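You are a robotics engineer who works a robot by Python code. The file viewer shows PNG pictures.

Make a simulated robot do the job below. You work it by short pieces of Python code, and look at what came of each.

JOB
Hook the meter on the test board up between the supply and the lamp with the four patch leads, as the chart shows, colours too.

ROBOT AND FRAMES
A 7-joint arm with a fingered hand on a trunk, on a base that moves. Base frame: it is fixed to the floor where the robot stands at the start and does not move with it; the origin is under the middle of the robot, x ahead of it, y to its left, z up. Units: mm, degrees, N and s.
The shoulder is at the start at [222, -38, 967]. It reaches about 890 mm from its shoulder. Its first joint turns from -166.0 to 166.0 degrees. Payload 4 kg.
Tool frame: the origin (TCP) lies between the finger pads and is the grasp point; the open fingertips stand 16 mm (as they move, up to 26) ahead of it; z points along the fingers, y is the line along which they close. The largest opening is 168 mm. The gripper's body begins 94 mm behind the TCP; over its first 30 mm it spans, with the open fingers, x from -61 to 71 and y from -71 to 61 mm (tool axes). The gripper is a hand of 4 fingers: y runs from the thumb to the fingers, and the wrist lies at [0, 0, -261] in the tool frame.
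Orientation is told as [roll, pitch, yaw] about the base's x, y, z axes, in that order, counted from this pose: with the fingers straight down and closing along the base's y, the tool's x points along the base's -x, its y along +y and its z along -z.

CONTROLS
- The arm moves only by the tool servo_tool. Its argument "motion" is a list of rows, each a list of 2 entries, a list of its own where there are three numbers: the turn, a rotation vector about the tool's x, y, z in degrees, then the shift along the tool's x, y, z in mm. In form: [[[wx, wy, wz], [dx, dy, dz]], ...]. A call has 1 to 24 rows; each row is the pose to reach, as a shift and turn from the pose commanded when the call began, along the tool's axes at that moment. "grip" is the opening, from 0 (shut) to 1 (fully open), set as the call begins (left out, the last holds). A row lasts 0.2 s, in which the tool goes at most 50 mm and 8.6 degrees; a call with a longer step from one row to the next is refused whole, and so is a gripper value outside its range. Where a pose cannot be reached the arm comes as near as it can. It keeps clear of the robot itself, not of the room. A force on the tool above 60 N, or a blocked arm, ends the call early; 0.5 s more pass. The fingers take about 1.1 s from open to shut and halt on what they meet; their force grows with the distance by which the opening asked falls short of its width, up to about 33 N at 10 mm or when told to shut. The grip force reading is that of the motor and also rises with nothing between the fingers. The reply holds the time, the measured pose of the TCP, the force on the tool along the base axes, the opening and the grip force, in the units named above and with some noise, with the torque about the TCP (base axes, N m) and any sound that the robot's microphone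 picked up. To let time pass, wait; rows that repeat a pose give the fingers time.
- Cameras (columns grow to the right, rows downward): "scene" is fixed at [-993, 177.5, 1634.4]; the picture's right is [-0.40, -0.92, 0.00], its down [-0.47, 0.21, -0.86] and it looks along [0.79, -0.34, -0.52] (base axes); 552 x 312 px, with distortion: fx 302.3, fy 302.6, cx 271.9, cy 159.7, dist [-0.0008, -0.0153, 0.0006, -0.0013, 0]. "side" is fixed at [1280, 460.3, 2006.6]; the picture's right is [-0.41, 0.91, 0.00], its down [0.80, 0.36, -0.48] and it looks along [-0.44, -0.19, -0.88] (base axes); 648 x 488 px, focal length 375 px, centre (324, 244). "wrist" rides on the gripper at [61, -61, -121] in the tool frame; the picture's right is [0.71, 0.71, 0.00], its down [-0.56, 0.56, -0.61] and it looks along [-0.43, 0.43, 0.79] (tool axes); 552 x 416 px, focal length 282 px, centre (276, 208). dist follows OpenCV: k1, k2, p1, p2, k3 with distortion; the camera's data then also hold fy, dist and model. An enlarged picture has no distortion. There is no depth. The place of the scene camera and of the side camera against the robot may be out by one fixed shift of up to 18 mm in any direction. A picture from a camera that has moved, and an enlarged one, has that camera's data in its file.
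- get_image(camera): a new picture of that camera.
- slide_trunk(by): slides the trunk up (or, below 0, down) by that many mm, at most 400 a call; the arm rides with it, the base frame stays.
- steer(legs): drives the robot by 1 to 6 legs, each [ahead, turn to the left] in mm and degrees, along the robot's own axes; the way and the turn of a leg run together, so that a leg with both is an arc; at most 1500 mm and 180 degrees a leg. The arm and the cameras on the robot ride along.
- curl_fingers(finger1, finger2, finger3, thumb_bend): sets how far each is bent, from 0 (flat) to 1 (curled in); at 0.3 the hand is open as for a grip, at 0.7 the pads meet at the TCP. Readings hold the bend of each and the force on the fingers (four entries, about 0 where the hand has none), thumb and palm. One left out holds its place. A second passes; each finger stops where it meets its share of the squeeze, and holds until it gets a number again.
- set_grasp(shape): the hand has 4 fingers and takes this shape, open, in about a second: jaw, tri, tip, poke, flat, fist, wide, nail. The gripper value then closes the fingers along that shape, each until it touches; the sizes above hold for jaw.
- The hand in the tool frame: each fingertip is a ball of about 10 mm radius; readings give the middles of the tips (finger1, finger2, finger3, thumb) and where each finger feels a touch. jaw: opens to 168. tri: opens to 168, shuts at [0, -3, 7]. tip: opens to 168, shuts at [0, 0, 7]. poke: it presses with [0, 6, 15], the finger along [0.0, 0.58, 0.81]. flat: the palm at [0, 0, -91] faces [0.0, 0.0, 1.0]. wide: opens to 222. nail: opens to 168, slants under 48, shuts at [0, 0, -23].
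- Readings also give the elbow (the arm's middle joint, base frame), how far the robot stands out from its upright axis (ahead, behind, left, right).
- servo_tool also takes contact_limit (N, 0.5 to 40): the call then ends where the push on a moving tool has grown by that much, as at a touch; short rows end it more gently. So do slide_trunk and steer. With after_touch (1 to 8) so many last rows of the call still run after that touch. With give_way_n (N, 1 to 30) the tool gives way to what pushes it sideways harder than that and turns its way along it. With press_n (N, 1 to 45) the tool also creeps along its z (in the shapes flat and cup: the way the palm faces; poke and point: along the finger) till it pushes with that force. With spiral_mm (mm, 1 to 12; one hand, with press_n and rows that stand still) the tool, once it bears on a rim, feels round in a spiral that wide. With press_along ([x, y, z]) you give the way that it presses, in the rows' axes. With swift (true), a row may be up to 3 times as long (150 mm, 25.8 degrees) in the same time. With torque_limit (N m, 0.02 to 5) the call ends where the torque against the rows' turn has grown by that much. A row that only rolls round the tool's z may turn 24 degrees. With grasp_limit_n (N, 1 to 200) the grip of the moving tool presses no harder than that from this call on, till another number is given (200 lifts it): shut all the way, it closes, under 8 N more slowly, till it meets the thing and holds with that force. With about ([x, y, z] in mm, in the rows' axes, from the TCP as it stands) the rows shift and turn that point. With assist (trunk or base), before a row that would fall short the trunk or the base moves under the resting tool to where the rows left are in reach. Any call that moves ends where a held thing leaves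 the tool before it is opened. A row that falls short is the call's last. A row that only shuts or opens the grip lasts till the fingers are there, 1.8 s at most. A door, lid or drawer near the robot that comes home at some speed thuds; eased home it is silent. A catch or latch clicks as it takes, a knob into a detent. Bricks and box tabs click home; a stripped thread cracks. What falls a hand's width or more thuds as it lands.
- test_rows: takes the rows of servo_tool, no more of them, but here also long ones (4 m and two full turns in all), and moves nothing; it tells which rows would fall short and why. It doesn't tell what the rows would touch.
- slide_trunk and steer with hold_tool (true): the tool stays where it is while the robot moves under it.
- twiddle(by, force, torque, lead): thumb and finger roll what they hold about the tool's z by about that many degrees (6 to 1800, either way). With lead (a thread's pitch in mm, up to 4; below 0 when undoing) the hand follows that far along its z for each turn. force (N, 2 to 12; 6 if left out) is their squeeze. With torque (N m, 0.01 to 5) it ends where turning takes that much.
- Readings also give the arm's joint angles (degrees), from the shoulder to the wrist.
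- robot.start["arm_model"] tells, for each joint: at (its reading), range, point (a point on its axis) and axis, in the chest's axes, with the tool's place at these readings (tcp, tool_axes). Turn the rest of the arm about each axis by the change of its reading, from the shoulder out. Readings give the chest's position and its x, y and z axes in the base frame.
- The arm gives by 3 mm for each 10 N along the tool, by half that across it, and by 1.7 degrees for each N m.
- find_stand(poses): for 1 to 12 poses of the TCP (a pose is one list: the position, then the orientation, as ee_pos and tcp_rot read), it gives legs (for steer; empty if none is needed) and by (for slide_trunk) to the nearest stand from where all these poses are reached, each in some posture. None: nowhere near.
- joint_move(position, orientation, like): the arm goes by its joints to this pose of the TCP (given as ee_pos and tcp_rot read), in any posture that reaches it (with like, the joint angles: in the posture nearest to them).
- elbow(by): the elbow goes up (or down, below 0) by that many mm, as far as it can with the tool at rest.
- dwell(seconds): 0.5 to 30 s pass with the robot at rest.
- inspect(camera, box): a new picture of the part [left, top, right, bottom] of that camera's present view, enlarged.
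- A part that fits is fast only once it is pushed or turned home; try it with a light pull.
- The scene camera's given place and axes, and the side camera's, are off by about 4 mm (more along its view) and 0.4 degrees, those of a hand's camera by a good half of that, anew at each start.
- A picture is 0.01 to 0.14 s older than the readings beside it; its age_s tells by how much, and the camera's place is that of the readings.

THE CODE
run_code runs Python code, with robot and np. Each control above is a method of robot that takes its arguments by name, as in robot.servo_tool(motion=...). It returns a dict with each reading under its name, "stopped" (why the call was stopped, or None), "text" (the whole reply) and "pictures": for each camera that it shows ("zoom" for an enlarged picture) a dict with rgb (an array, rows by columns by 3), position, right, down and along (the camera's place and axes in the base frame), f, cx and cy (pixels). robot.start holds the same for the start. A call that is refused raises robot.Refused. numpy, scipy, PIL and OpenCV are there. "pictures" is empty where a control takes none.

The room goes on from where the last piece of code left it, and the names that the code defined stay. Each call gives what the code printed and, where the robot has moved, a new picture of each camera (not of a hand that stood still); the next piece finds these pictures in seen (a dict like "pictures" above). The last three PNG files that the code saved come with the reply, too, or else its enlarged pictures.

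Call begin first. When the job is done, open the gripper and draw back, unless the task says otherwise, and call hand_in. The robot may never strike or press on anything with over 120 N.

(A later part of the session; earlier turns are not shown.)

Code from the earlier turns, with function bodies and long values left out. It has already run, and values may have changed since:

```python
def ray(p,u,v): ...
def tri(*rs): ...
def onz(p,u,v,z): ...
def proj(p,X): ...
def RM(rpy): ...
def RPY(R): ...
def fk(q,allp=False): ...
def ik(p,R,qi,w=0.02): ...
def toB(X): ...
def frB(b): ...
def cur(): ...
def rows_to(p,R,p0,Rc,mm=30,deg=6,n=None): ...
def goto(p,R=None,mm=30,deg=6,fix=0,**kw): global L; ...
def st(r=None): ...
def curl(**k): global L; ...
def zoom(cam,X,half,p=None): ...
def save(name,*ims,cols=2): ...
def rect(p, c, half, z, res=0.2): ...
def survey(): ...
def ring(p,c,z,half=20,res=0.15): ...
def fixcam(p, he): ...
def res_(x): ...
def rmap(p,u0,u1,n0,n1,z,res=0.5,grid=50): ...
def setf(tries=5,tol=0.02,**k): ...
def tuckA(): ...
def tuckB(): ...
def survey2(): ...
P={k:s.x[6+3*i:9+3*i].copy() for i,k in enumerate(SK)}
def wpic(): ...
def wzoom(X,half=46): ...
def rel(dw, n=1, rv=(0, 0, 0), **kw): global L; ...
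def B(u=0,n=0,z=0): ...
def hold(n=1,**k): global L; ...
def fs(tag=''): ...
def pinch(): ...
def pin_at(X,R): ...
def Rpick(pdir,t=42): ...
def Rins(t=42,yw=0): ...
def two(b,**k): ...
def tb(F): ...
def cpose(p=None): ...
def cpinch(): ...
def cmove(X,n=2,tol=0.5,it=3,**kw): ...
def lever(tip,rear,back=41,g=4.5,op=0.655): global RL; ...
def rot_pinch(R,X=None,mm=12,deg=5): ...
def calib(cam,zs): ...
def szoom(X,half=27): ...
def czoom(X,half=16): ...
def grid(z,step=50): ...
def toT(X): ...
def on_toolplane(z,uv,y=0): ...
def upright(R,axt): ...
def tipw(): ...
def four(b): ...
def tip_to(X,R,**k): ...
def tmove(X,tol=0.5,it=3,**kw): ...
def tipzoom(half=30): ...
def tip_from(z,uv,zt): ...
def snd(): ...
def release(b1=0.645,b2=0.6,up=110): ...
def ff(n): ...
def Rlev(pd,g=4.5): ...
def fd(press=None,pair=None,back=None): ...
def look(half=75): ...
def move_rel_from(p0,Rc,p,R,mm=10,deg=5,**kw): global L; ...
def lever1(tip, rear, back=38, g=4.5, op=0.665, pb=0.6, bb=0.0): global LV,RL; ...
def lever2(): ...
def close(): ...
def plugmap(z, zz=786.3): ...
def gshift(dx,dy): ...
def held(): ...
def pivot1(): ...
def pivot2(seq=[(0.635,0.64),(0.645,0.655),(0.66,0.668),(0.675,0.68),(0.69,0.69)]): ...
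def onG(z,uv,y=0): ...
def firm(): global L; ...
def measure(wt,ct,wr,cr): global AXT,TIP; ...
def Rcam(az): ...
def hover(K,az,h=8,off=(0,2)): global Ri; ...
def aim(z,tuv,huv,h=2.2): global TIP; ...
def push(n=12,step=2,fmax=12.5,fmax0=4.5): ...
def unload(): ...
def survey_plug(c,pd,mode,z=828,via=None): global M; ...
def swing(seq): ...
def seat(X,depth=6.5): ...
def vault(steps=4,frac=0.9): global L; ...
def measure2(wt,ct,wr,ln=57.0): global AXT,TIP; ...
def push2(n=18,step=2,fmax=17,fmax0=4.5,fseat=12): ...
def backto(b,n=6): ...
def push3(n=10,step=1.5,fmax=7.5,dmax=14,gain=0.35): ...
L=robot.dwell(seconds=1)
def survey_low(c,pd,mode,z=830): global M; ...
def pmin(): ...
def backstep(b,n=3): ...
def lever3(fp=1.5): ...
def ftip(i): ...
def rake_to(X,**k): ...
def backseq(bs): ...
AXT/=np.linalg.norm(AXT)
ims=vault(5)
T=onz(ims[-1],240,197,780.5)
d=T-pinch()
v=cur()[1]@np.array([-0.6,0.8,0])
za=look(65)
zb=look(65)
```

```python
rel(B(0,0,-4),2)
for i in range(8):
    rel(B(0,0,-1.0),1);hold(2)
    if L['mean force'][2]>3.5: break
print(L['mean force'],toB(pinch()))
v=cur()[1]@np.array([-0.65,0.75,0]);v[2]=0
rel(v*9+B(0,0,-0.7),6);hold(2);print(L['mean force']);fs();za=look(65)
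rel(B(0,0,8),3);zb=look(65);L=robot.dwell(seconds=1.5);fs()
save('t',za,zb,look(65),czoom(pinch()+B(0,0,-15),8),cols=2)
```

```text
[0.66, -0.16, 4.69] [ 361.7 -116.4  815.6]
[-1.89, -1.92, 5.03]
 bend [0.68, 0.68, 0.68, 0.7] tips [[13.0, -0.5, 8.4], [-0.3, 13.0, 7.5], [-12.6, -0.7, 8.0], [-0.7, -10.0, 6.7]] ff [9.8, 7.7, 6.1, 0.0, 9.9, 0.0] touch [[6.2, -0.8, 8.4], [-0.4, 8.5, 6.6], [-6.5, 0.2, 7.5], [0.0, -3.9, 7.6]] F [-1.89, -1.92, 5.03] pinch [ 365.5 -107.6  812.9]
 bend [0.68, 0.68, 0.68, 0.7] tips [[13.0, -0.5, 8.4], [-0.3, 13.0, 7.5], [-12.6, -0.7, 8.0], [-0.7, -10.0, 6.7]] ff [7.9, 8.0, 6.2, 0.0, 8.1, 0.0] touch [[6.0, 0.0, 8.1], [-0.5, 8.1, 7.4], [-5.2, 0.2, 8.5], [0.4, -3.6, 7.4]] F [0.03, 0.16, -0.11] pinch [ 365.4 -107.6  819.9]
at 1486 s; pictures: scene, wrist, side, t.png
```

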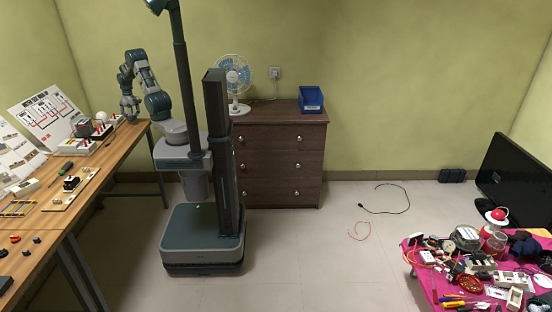

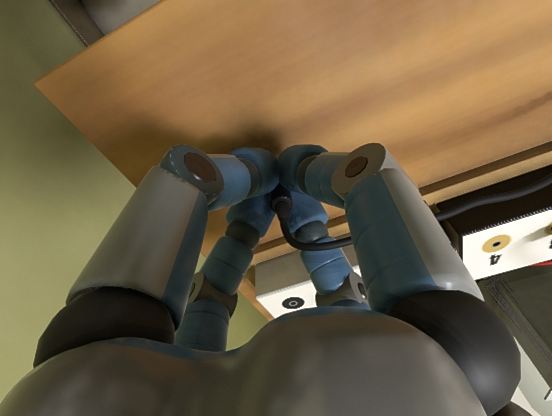

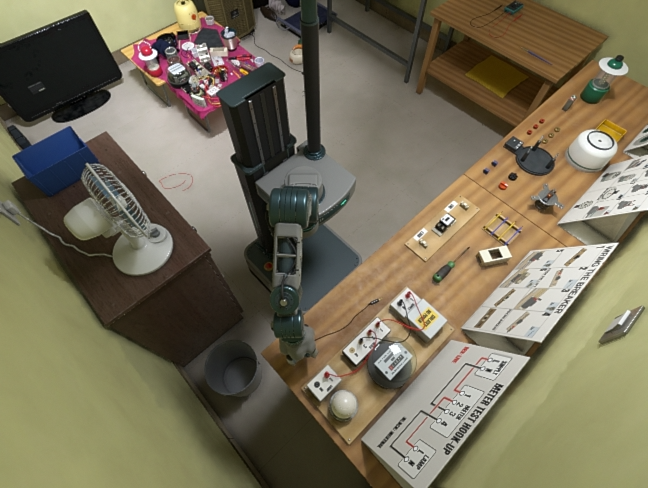

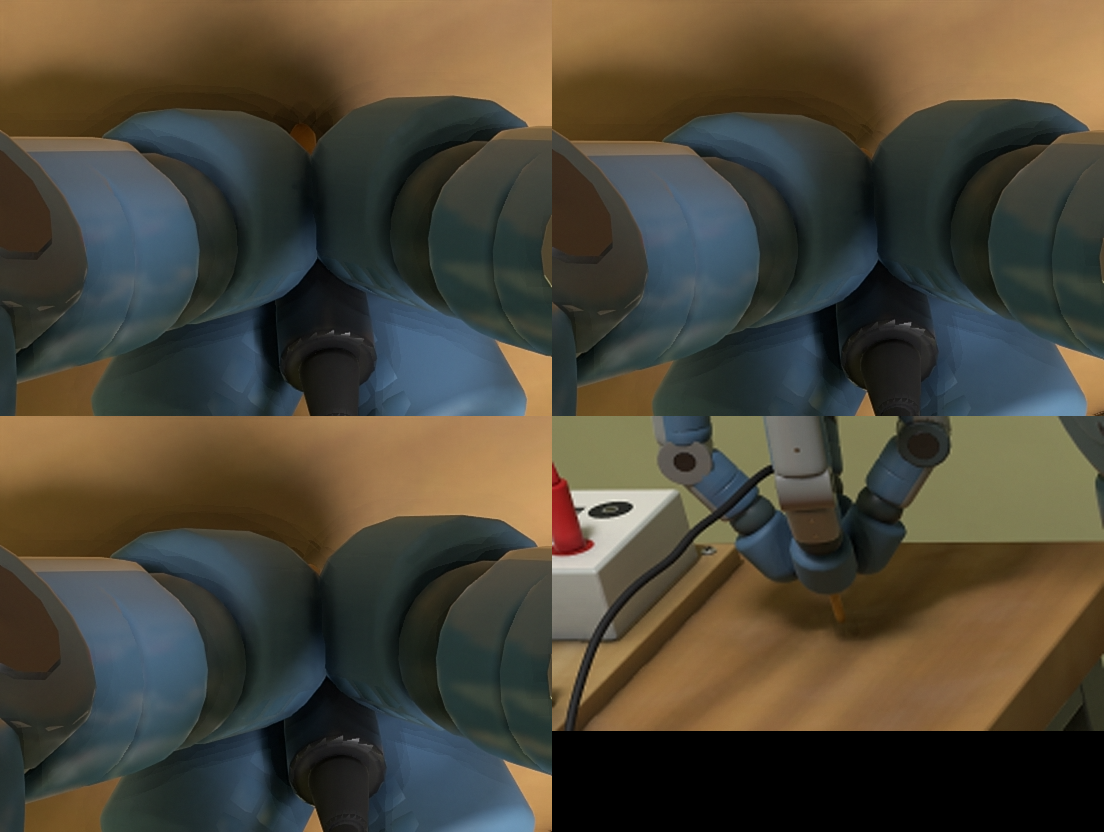

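```python
rel(B(0,0,10),2)
rot_pinch(Rcam(255),frB([440,-215,835]),mm=10,deg=3);fs()
zs=szoom(frB([130,-90,786]),50);zc1=czoom(frB([130,-90,786]),22)
save('t',rmap(zs,0,300,-200,-20,786.3,0.5,20),zc1,cols=2)
```

```text
bend [0.67, 0.68, 0.68, 0.7] tips [[14.1, -0.1, 9.0], [-0.3, 13.0, 7.5], [-12.6, -0.7, 8.0], [-0.7, -10.0, 6.7]] ff [4.8, 7.8, 8.2, 0.0, 8.1, 0.0] touch [[7.4, 0.0, 9.5], [0.5, 7.6, 7.5], [-5.1, -0.1, 7.8], [-0.2, -3.4, 7.8]] F [-0.3, 1.0, 0.2] pinch [ 440.1 -215.8  835.5]
at 1490 s; pictures: scene, wrist, side, t.png
```

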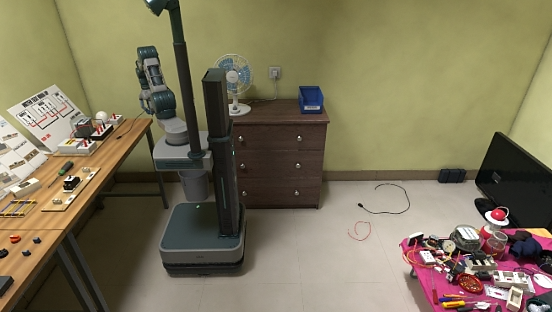

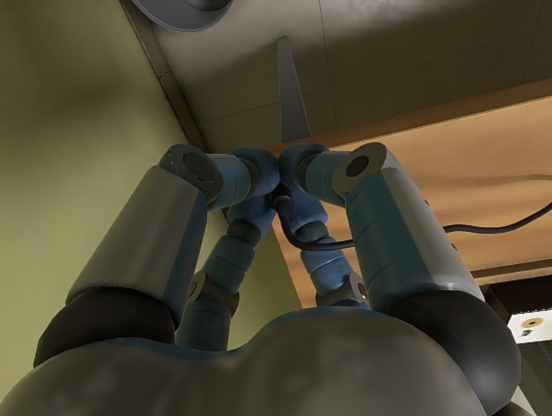

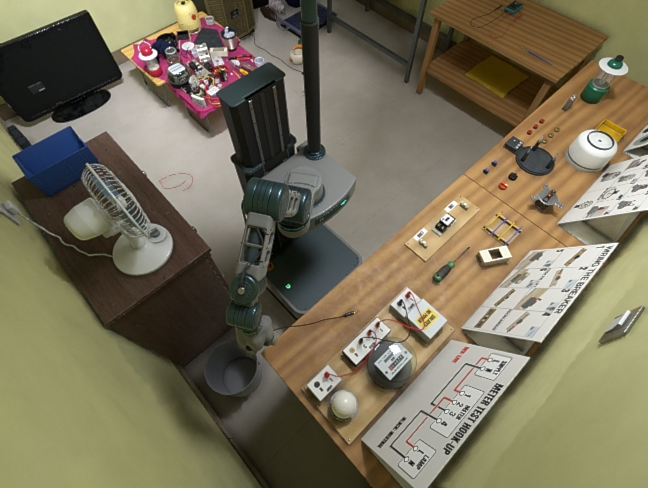

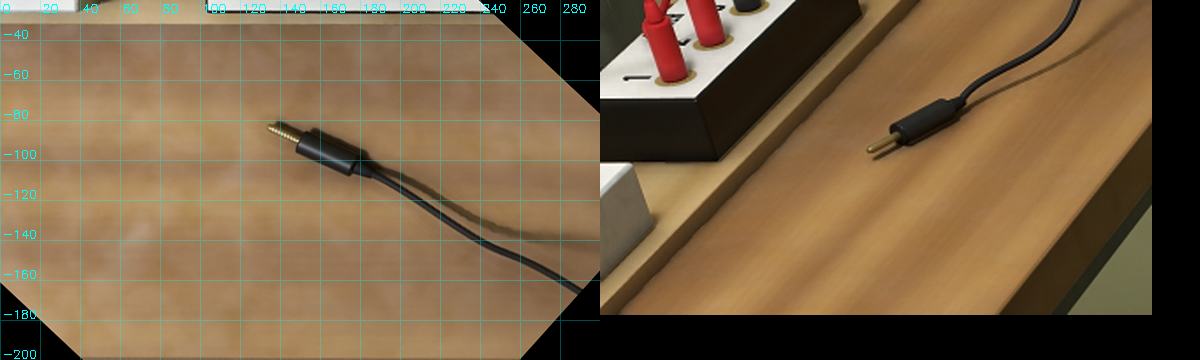

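```python
rot_pinch(Rcam(255),frB([490,-250,835]),mm=10,deg=3);fs()
zs=szoom(frB([210,-120,786]),50);m1=rmap(zs,80,380,-200,-20,786.3,0.5,20)
rot_pinch(Rcam(262),frB([440,-150,870]),mm=12,deg=3)
rot_pinch(Rcam(270),frB([405,-48,878]),mm=12,deg=3);fs();st()
zw=wzoom(pinch()+B(0,0,-5),70); zc=czoom(pinch()+B(0,0,-5),8);save('t',zw,zc,m1,czoom(frB([320,-70,830]),22),cols=2)
```

```text
bend [0.67, 0.68, 0.68, 0.7] tips [[14.1, -0.1, 9.0], [-0.3, 13.0, 7.5], [-12.6, -0.7, 8.0], [-0.7, -10.0, 6.7]] ff [4.8, 7.9, 8.1, 0.0, 8.1, 0.0] touch [[7.4, -0.8, 8.5], [-0.4, 8.3, 8.2], [-5.2, -0.5, 7.8], [-0.2, -3.4, 8.4]] F [0.7, -0.6, -0.5] pinch [ 489.7 -250.3  833.8]
 bend [0.67, 0.68, 0.69, 0.7] tips [[14.1, -0.1, 9.0], [-0.3, 13.0, 7.5], [-12.2, 0.8, 7.0], [-0.7, -10.0, 6.7]] ff [3.0, 8.3, 6.3, 0.1, 8.7, 0.0] touch [[7.2, 0.8, 7.7], [0.1, 7.8, 7.9], [-5.4, -0.1, 8.1], [-0.1, -3.8, 7.7]] F [0.2, 0.7, -0.1] pinch [404.9 -48.5 877.4]
B [404.9 -48.5 884.4] rot [0.2, -0.3, 22.3] F [0.2, 0.7, -0.1] q [44.2, -2.7, 39.4, 71.3, -0.4, 69.0, -85.9]
at 1496 s; pictures: scene, wrist, side, t.png
```

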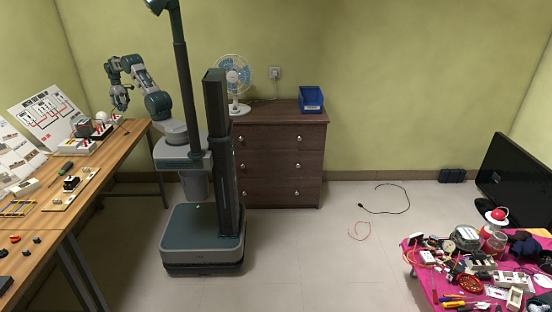

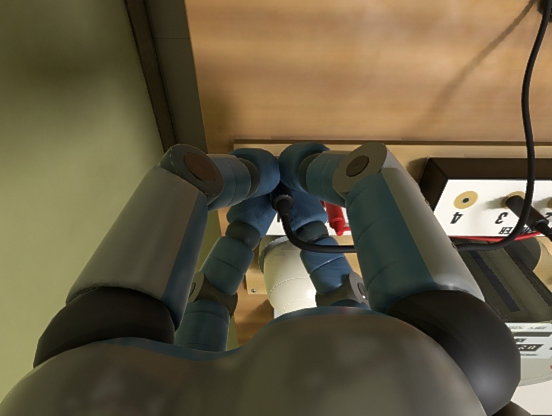

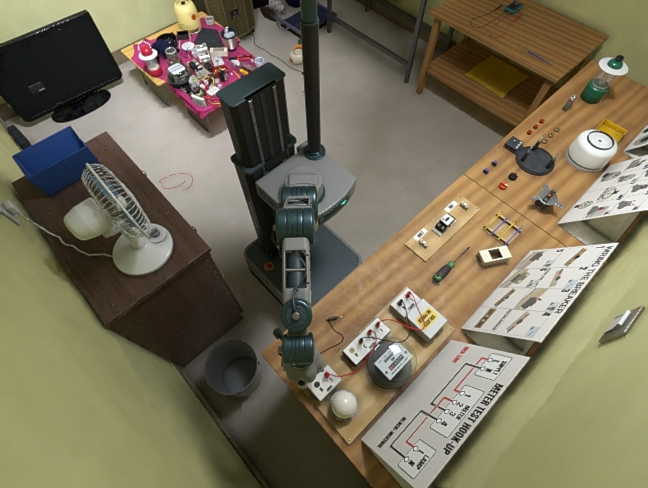

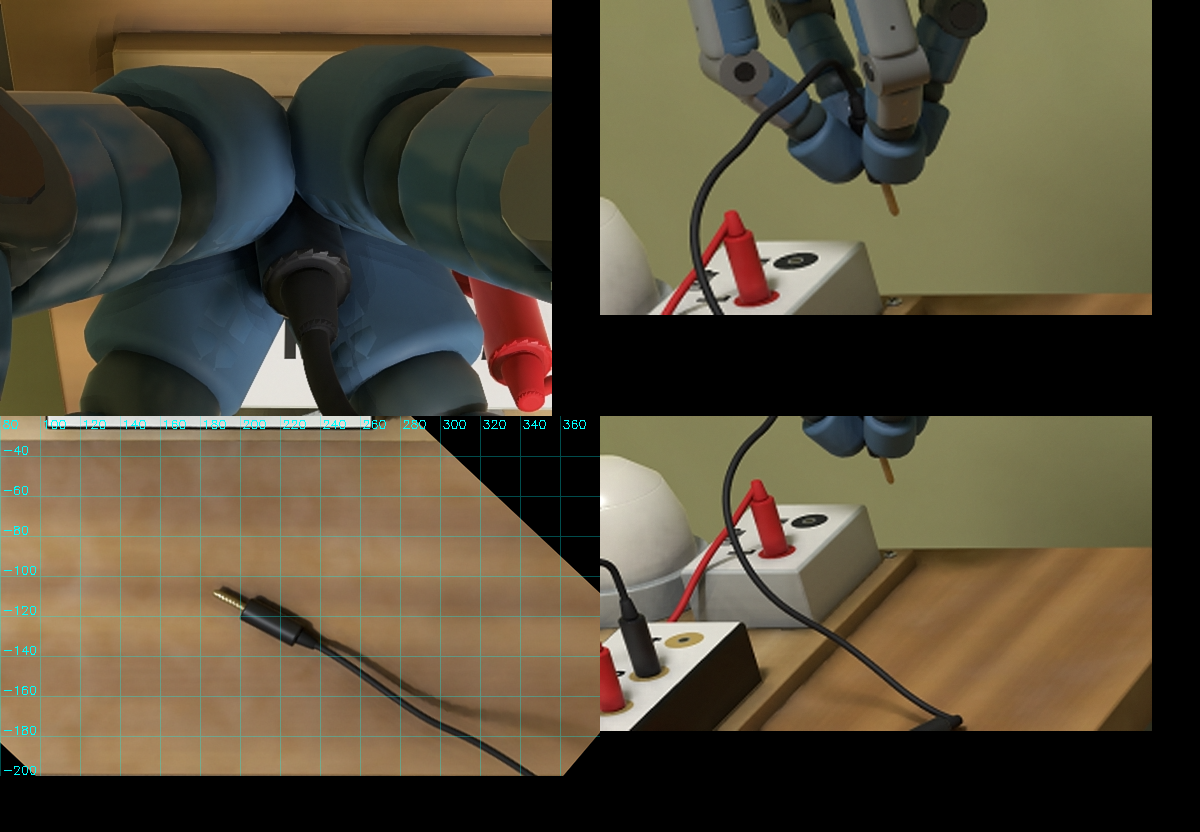

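```python
def tip_by_line(zw,p1,p2,zc,ct):
    o,d1=ray(zw,*p1);_,d2=ray(zw,*p2);n=np.cross(d1,d2);oc,dc=ray(zc,*ct)
    return oc+dc*((o-oc)@n)/(dc@n)
X=tip_by_line(zw,(299,235),(316,325),zc,(295,212));print(toT(X),proj(zw,X))
X2,e=tri(ray(zw,316,325),ray(zc,255,98));print(toT(X2),e,np.linalg.norm(X-X2))
measure2(tuple(proj(zw,X)),(295,212),(316,325));print(np.degrees(np.arccos(AXT[2])))
K='LN';z0=hover(K,272)
```

```text
[-1.  -0.8 39.9] [275.7 111. ]
[  2.    3.5 -14.8] [0.3, 0.3] 54.94812751514684
tip [-1.  -0.8 39.9] [0.0, 0.0] rear [  3.4   2.  -16.9] axis [-7.7 -4.9 99.6] at pinch [1.5 0.8 7.5]
front in scene [283.6 175.1] tip [294.7 212.1]
5.23185003249774
short by 14.5 0.3 clock: 1498.3
ee_pos: [1127.2, 354.2, 889.5]
tcp_rot: [2.5, 4.5, 24.2]
wrist_force: [-0.2, 0.0, 0.6]
ft_torque: [-0.03, -0.02, -0.01]
finger_gap: 3.0
gripper_force: 12.4
shape: fingers
bend: [0.67, 0.68, 0.69, 0.7]
finger forces: [3.1, 8.2, 6.5, 0.0, 8.5, 0.0]
fingertips: [[14.1, -0.1, 9.0], [-0.3, 
 bend [0.67, 0.68, 0.69, 0.7] tips [[14.1, -0.1, 9.0], [-0.3, 13.0, 7.5], [-12.2, 0.8, 7.0], [-0.7, -10.0, 6.7]] ff [3.0, 8.3, 6.4, 0.0, 8.5, 0.0] touch [[6.6, -0.2, 7.4], [0.0, 8.4, 7.0], [-4.6, 0.6, 8.0], [-0.9, -4.7, 8.2]] F [-0.3, 0.9, 0.1] pinch [400.8  -2.8 867. ]
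B [401.3  -2.6 874. ] rot [2.0, 3.8, 24.0] F [-0.3, 0.9, 0.1] q [39.2, 4.9, 59.1, 38.9, -25.8, 85.5, -64.9]
[275.2 205.9] [270.6 184.6]
at 1502 s; pictures: scene, wrist, side, t.png
```

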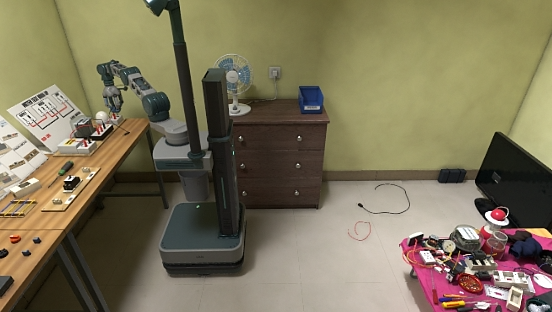

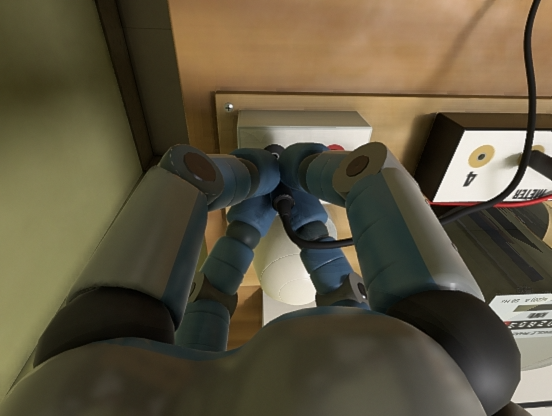

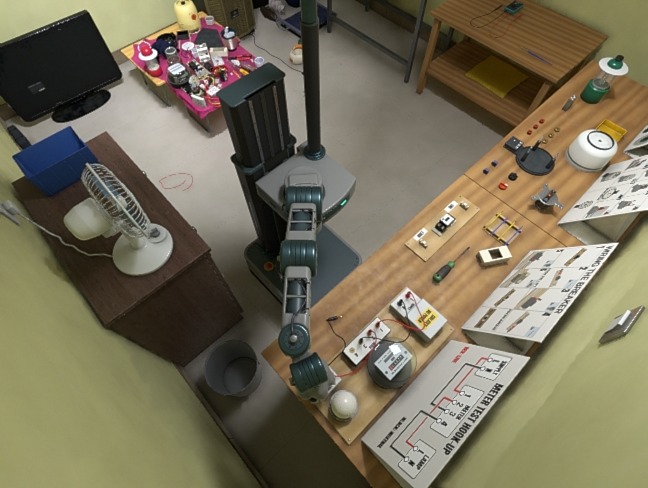

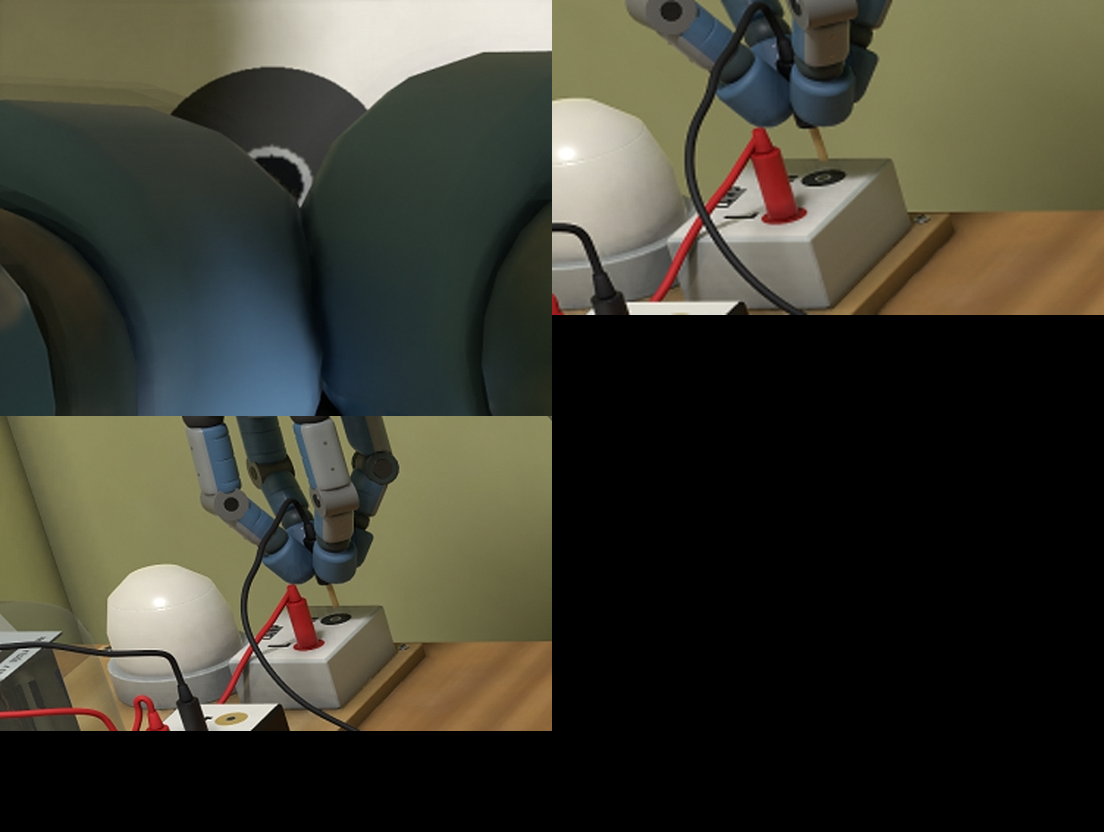

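```python
rel(B(0,-15,20),4)
L=robot.slide_trunk(by=100,hold_tool=True);print(L['stopped']);st();fs()
z0=hover(K,272)
```

```text
None
B [401.5 -17.8 893.3] rot [1.7, 4.2, 24.0] F [-0.4, 0.0, -0.2] q [43.2, -1.9, 55.6, 56.1, -6.3, 72.2, -81.7]
 bend [0.67, 0.68, 0.69, 0.7] tips [[14.1, -0.1, 9.0], [-0.3, 13.0, 7.5], [-12.2, 0.8, 7.0], [-0.7, -10.0, 6.7]] ff [3.0, 8.2, 6.4, 0.0, 8.4, 0.0] touch [[7.8, -0.1, 7.6], [-0.3, 8.3, 7.5], [-5.2, -0.3, 8.5], [0.7, -4.9, 8.1]] F [-0.4, 0.0, -0.2] pinch [401.  -18.1 886.3]
 bend [0.67, 0.68, 0.69, 0.7] tips [[14.1, -0.1, 9.0], [-0.3, 13.0, 7.5], [-12.2, 0.8, 7.0], [-0.7, -10.0, 6.7]] ff [3.0, 8.2, 6.5, 0.0, 8.4, 0.0] touch [[7.3, 0.3, 7.8], [-0.5, 8.5, 8.4], [-4.8, 0.7, 7.5], [0.5, -3.8, 7.3]] F [0.7, -0.1, -0.9] pinch [401.6   0.5 865.6]
B [402.2   0.7 872.6] rot [2.9, 4.8, 24.2] F [0.7, -0.1, -0.9] q [41.6, 0.0, 64.1, 44.8, -12.1, 75.5, -76.6]
[275.3 206. ] [266.8 143.2]
at 1509 s; pictures: scene, wrist, side, t.png
```

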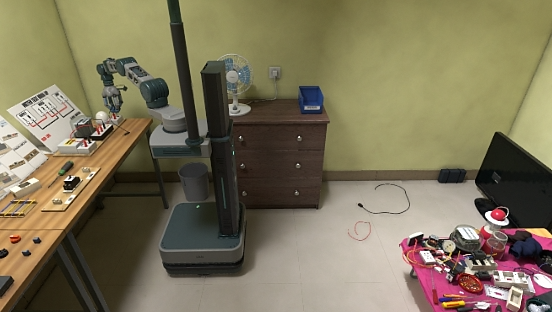

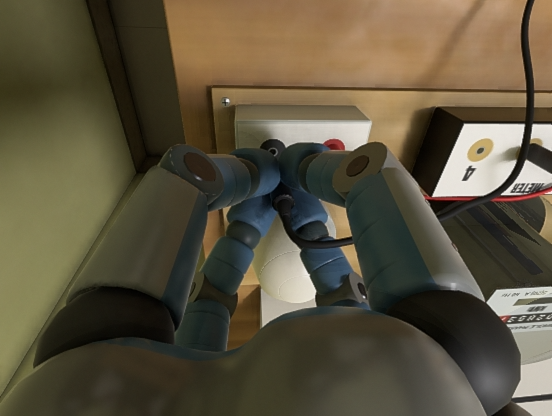

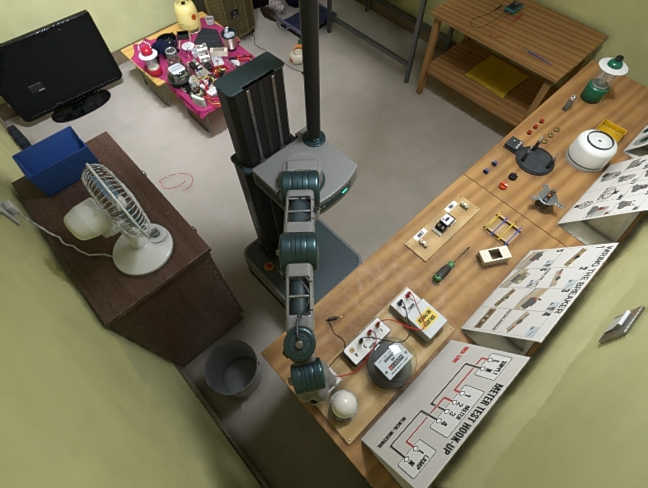

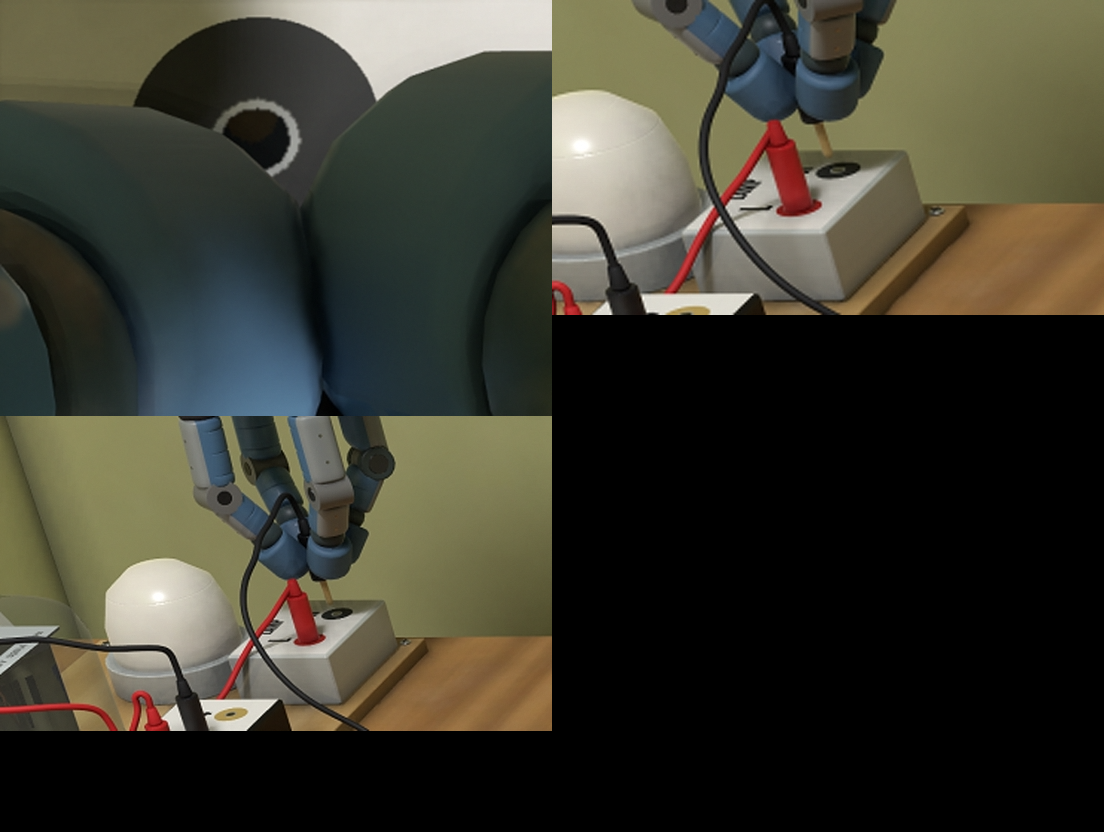

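```python
zw=wzoom(pinch()+B(0,0,0),50); zc=czoom(tipw()+B(0,0,12),5)
print(proj(zw,tipw()),proj(zc,tipw()),proj(zc,P[K]),proj(zw,P[K]))
import cv2
def up(z,g=1.0,s=2):
    im=(255*(z['rgb']/255.)**g).astype(np.uint8);return cv2.resize(im,None,fx=s,fy=s,interpolation=cv2.INTER_CUBIC)
save('t',up(zw,0.55),up(zc,0.9),cols=1)
```

```text
[264.6  39.9] [277.1 172.5] [284.9 186.8] [259.6   2.5]
at 1509 s; pictures: t.png
```

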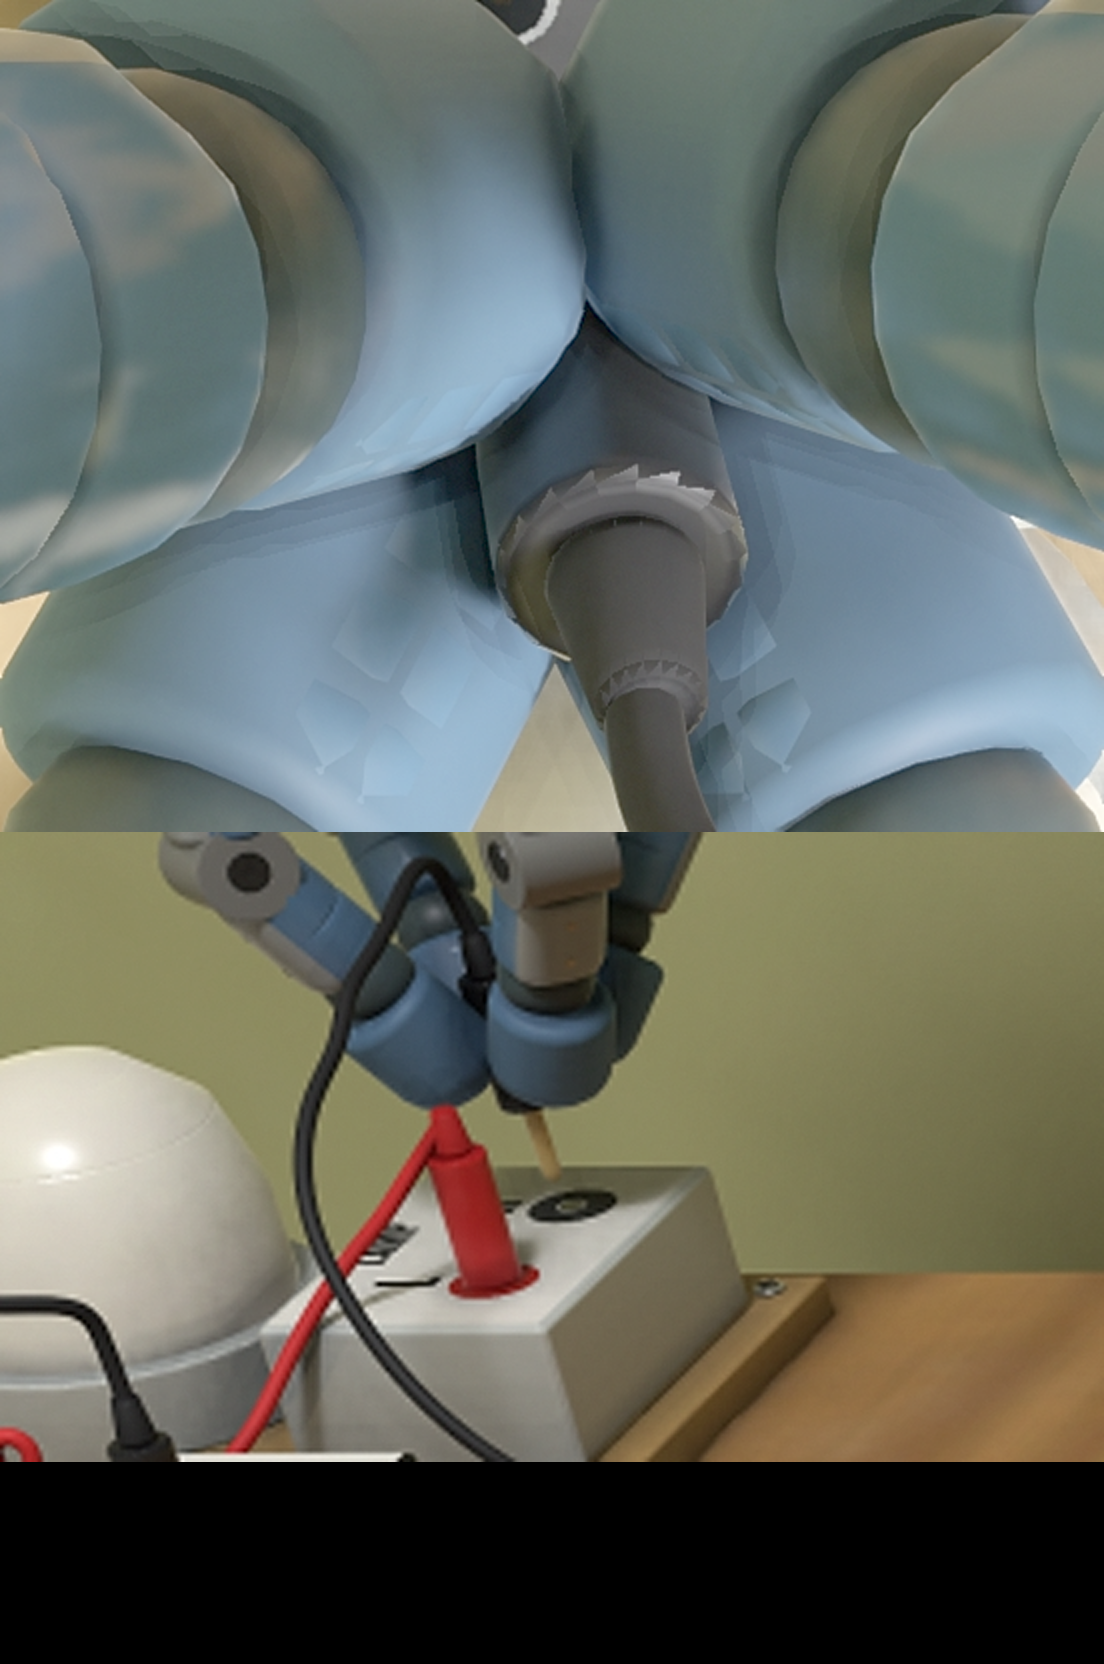

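```python
z0=aim(z0,(270,209),(257,139),h=2.0)
zc=czoom(tipw()+B(0,0,12),5);print(proj(zc,tipw()),proj(zc,P[K]));save('t',z0,up(zc,0.9),cols=1)
```

```text
move [ 0.4 -2.1 -4.7]
h 3.4054288610523145 tip [279.2 209. ] foot [274.8 187. ]
[283.2 180. ] [284.9 186.8]
at 1509 s; pictures: scene, wrist, side, t.png
```

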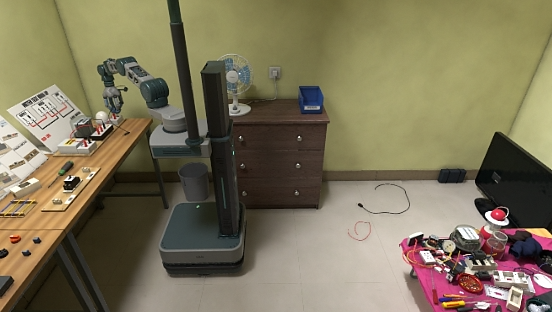

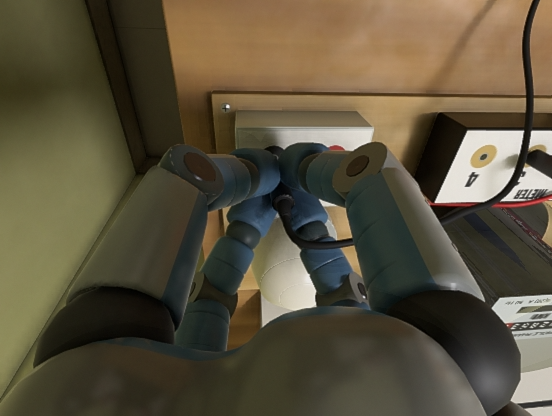

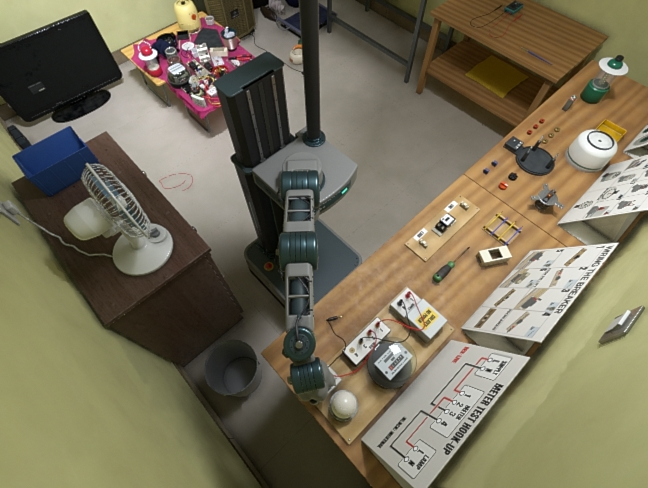

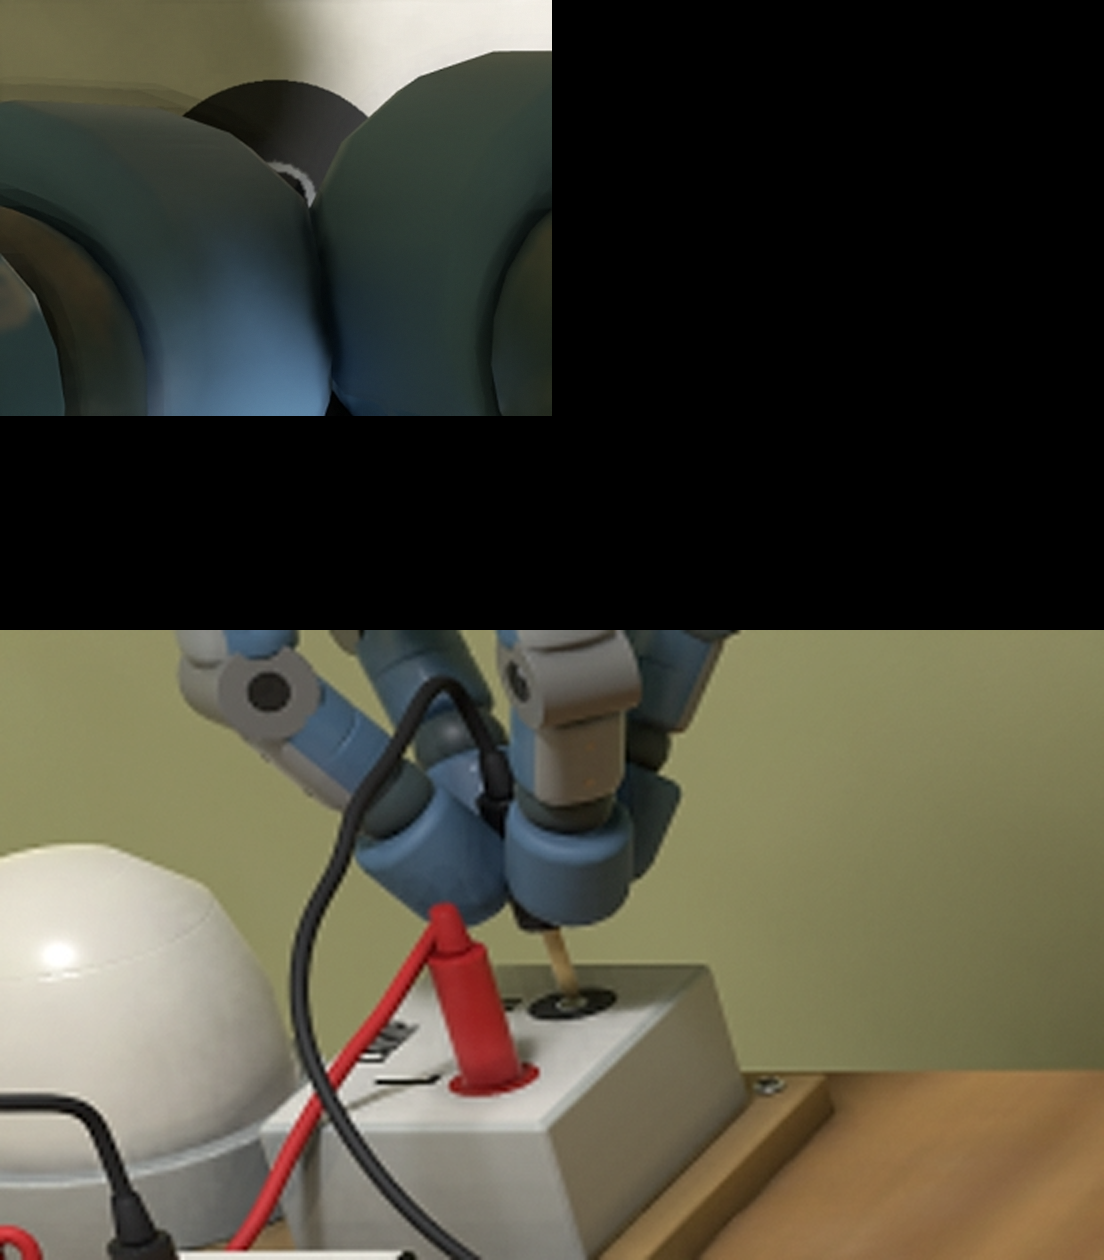

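```python
rel(B(0,0.4,0),1);ok=push(10,fmax=6.5,fmax0=4.0);print(ok);fs();save('t',czoom(P[K]+B(0,0,15),6))
```

```text
-1.7 [398.9  -2.  826.1] [-0.4  0.1 -0. ] [3.0, 8.3, 6.4, 0.0, 8.4, 0.1] []
0.2 [401.3  -1.7 824.2] [0.3 0.2 0.2] [3.0, 8.2, 6.3, 0.1, 8.4, 0.0] []
3.2 [401.2  -2.8 821.2] [-0.2  0.2  0.2] [2.9, 8.2, 6.5, 0.0, 8.2, 0.0] []
3.5 [399.   -1.5 820.9] [-0.2  0.6  1.8] [3.1, 8.5, 6.6, 0.1, 8.5, 0.0] []
5.3 [400.3  -1.  819.2] [-0.6  0.5  3.6] [3.3, 8.7, 6.8, 0.0, 8.8, 0.0] []
8.1 [399.3  -2.1 816.3] [ 0.2 -0.1  2.7] [3.4, 8.5, 6.9, 0.0, 8.9, 0.0] []
9.2 [400.1  -2.2 815.2] [-0.6  0.3  2.7] [3.3, 8.7, 6.7, 0.1, 8.9, 0.0] []
10.8 [400.8  -2.4 813.6] [-0.4 -0.1  4.4] [3.5, 8.8, 6.9, 0.0, 9.1, 0.0] []
11.4 [399.9  -2.5 813. ] [-0.2 -0.5  6.1] [3.5, 9.0, 7.2, 0.0, 9.4, 0.1] []
13.4 [400.7  -2.2 811. ] [-0.8 -1.2  7.7] [3.8, 9.1, 7.9, 0.0, 9.8, 0.1] []
False
 bend [0.67, 0.68, 0.69, 0.7] tips [[15.1, -0.2, 9.2], [-0.3, 13.0, 7.5], [-11.1, 0.6, 7.5], [-0.9, -10.9, 7.1]] ff [3.8, 9.1, 7.9, 0.0, 9.8, 0.1] touch [[6.9, -0.5, 8.2], [0.1, 7.0, 7.7], [-4.7, -0.2, 7.6], [-0.9, -3.9, 8.3]] F [-1.18, -0.83, 7.74] pinch [403.8  -0.5 844.6]
at 1522 s; pictures: scene, wrist, side, t.png
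```

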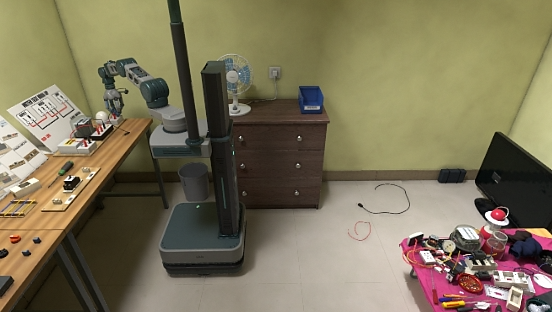

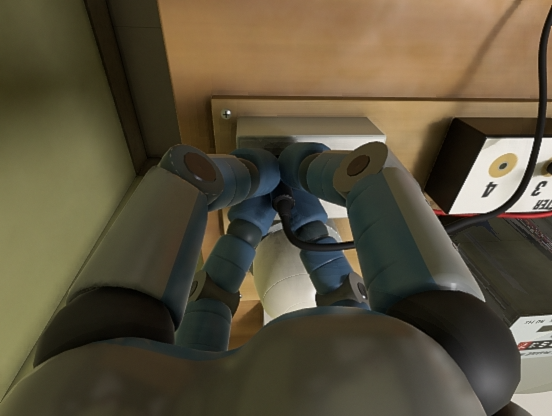

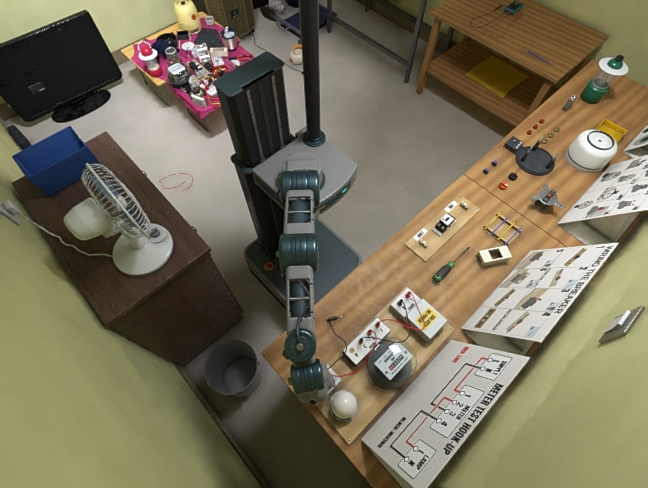

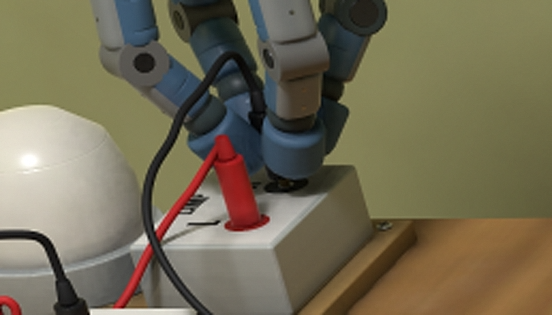

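```python
rel(B(0,0,0.42*L['mean force'][2]),3);hold(2);fs('eased')
four(0.655);four(0.655);fs('open')
for it in range(3):
    rot_pinch(Rcam(272),P[K]+B(0.3,0,27))
    if not L['stopped']: break
fs('centred');st()
save('t',czoom(P[K]+B(0,0,15),6),wzoom(P[K]+B(0,0,20),60),cols=2)
```

```text
eased bend [0.67, 0.68, 0.69, 0.7] tips [[15.1, -0.2, 9.2], [-0.3, 13.0, 7.5], [-11.1, 0.6, 7.5], [-0.9, -10.9, 7.1]] ff [3.4, 8.4, 7.1, 0.0, 9.1, 0.1] touch [[6.0, -0.3, 8.4], [0.8, 8.8, 7.4], [-5.9, 0.1, 9.1], [-0.7, -3.6, 7.9]] F [0.01, -0.48, 3.06] pinch [403.5  -0.5 844.9]
open bend [0.65, 0.65, 0.65, 0.65] tips [[19.9, -0.8, 7.5], [0.7, 19.3, 6.7], [-20.2, -0.4, 7.0], [0.5, -19.7, 7.0]] ff [0.1, 0.1, 0.0, 0.0, 0.0, 0.1] touch None F [0.06, 0.12, 0.12] pinch [402.2  -0.5 844.4]
centred bend [0.65, 0.65, 0.65, 0.65] tips [[19.9, -0.8, 7.5], [0.7, 19.3, 6.7], [-20.2, -0.4, 7.0], [0.5, -19.7, 7.0]] ff [0.0, 0.0, 0.1, 0.0, 0.0, 0.0] touch None F [0.1, -0.1, -0.3] pinch [399.8  -2.2 850.7]
B [399.8  -2.2 857.7] rot [0.0, 0.0, 23.9] F [0.1, -0.1, -0.3] q [42.3, -4.0, 56.5, 61.7, 0.0, 61.8, -84.8]
at 1526 s; pictures: scene, wrist, side, t.png
```

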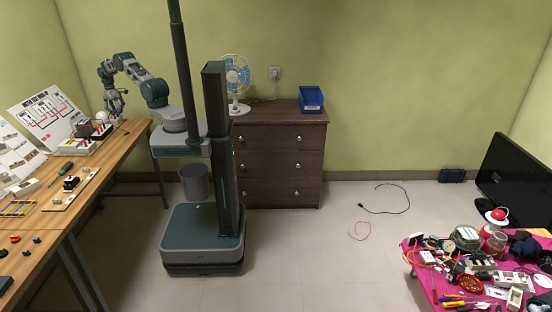

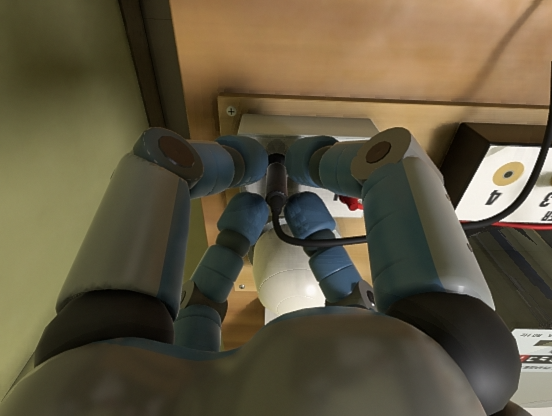

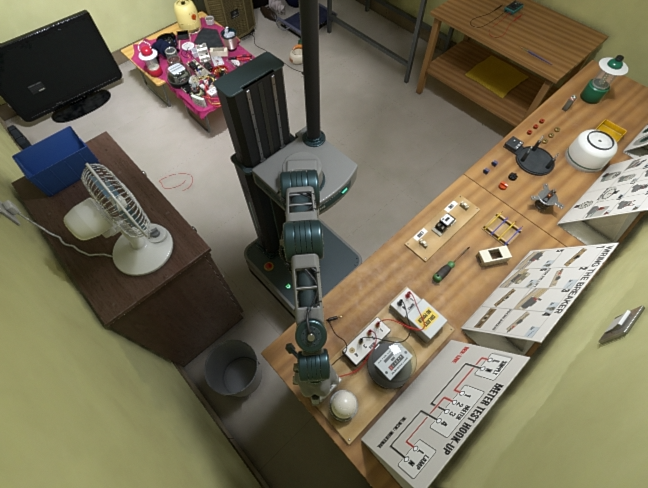

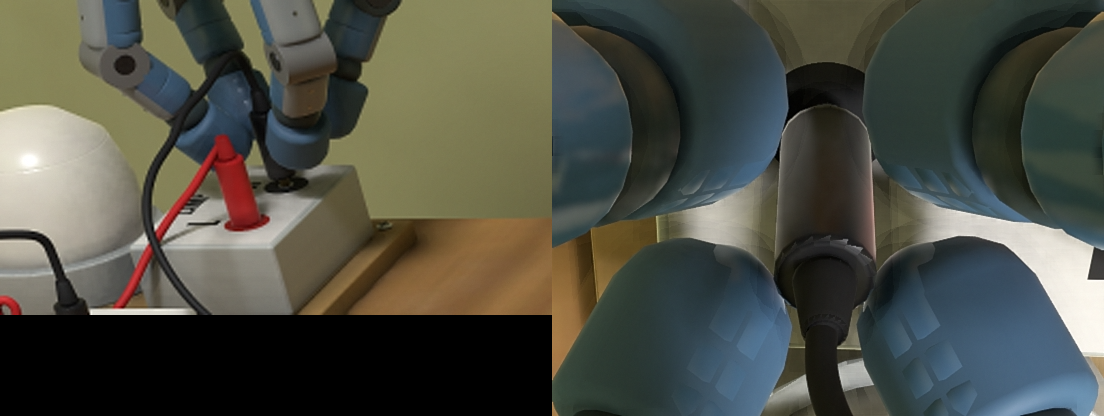

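```python
hold(1,grasp_limit_n=26);four(0.68);fs();four(0.705);L=robot.dwell(seconds=1);fs()
TIP=toT(P[K]+B(0,0,-12))
ok=push2(16,step=1.5,fmax=18,fseat=13);print(ok);fs();save('t',czoom(P[K]+B(0,0,15),6))
```

```text
bend [0.67, 0.68, 0.68, 0.68] tips [[14.7, 0.0, 7.4], [0.2, 13.5, 5.3], [-14.4, -0.3, 6.1], [0.5, -13.6, 6.6]] ff [0.5, 2.9, 2.6, 0.1, 0.8, 0.0] touch [[5.9, 0.7, 6.2], [0.6, 6.4, 6.3], [-6.4, -0.2, 5.9], [-0.8, -5.8, 6.4]] F [0.26, 0.8, -0.07] pinch [399.8  -1.8 849.6]
 bend [0.68, 0.66, 0.67, 0.7] tips [[12.4, -0.5, 8.8], [0.0, 14.5, 10.1], [-13.9, 1.0, 8.6], [-0.2, -11.2, 7.5]] ff [8.8, 7.5, 7.7, 0.0, 12.2, 0.1] touch [[5.3, 0.2, 8.8], [0.3, 6.9, 10.4], [-6.3, 0.7, 9.6], [0.5, -4.5, 8.1]] F [0.28, 0.62, 4.08] pinch [400.3  -2.8 852.1]
12.4 [400.1  -1.9 812. ] [-0.5  1.1  4.3] [5.9, 5.5, 5.4, 0.1, 7.6, 0.0] []
12.9 [399.2  -1.6 811.5] [-0.2  0.5  6.9] [8.7, 7.4, 9.7, 0.0, 11.6, 0.1] []
14.2 [400.4  -3.  810.2] [-0.6  0.7  6.7] [6.4, 6.6, 3.0, 0.0, 8.0, 0.0] []
13.7 [399.   -1.8 810.7] [-0.8  0.1  8.4] [9.1, 7.7, 3.4, 0.0, 11.7, 0.0] []
14.1 [398.8  -1.8 810.3] [-0.3 -0.3 10.2] [9.2, 7.8, 3.6, 0.0, 12.1, 0.0] []
16.6 [398.5  -1.5 807.8] [-0.   0.7  8.4] [7.0, 8.2, 3.5, 0.0, 9.9, 0.0] []
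17.8 [398.7  -2.6 806.6] [-0.3  0.4  8.7] [7.2, 8.0, 3.6, 0.1, 10.3, 0.0] ['heard: snap']
18.9 [398.5  -1.8 805.5] [-0.8 -0.4  9.1] [7.3, 8.0, 3.3, 0.0, 10.4, 0.1] []
19.1 [398.3  -2.1 805.3] [-0.1  0.4  9. ] [7.1, 7.9, 3.5, 0.1, 10.2, 0.0] []
21.3 [398.3  -2.1 803.1] [ 0.3 -0.3 12.3] [8.0, 8.2, 3.7, 0.1, 11.0, 0.1] []
22.6 [400.1  -1.7 801.8] [-1.6 -1.  11.5] [8.4, 8.4, 3.8, 0.0, 9.9, 0.1] []
22.9 [400.2  -1.6 801.5] [-2.  -2.4 12.9] [8.8, 8.3, 3.6, 0.0, 10.2, 0.0] []
22.0 [399.   -0.2 802.4] [-0.6 -2.3 14.9] [9.1, 8.0, 3.9, 0.1, 10.9, 0.1] []
True
 bend [0.69, 0.66, 0.67, 0.7] tips [[11.0, -0.2, 8.0], [-0.2, 14.9, 10.0], [-15.1, -0.2, 9.6], [-0.3, -10.7, 6.6]] ff [9.1, 8.0, 3.9, 0.1, 10.9, 0.1] touch [[3.9, 0.4, 7.9], [0.2, 8.1, 9.8], [-6.7, -0.2, 8.5], [0.0, -3.6, 7.3]] F [-1.42, -1.92, 14.87] pinch [399.2  -3.5 842.4]
at 1548 s; pictures: scene, wrist, side, t.png
```

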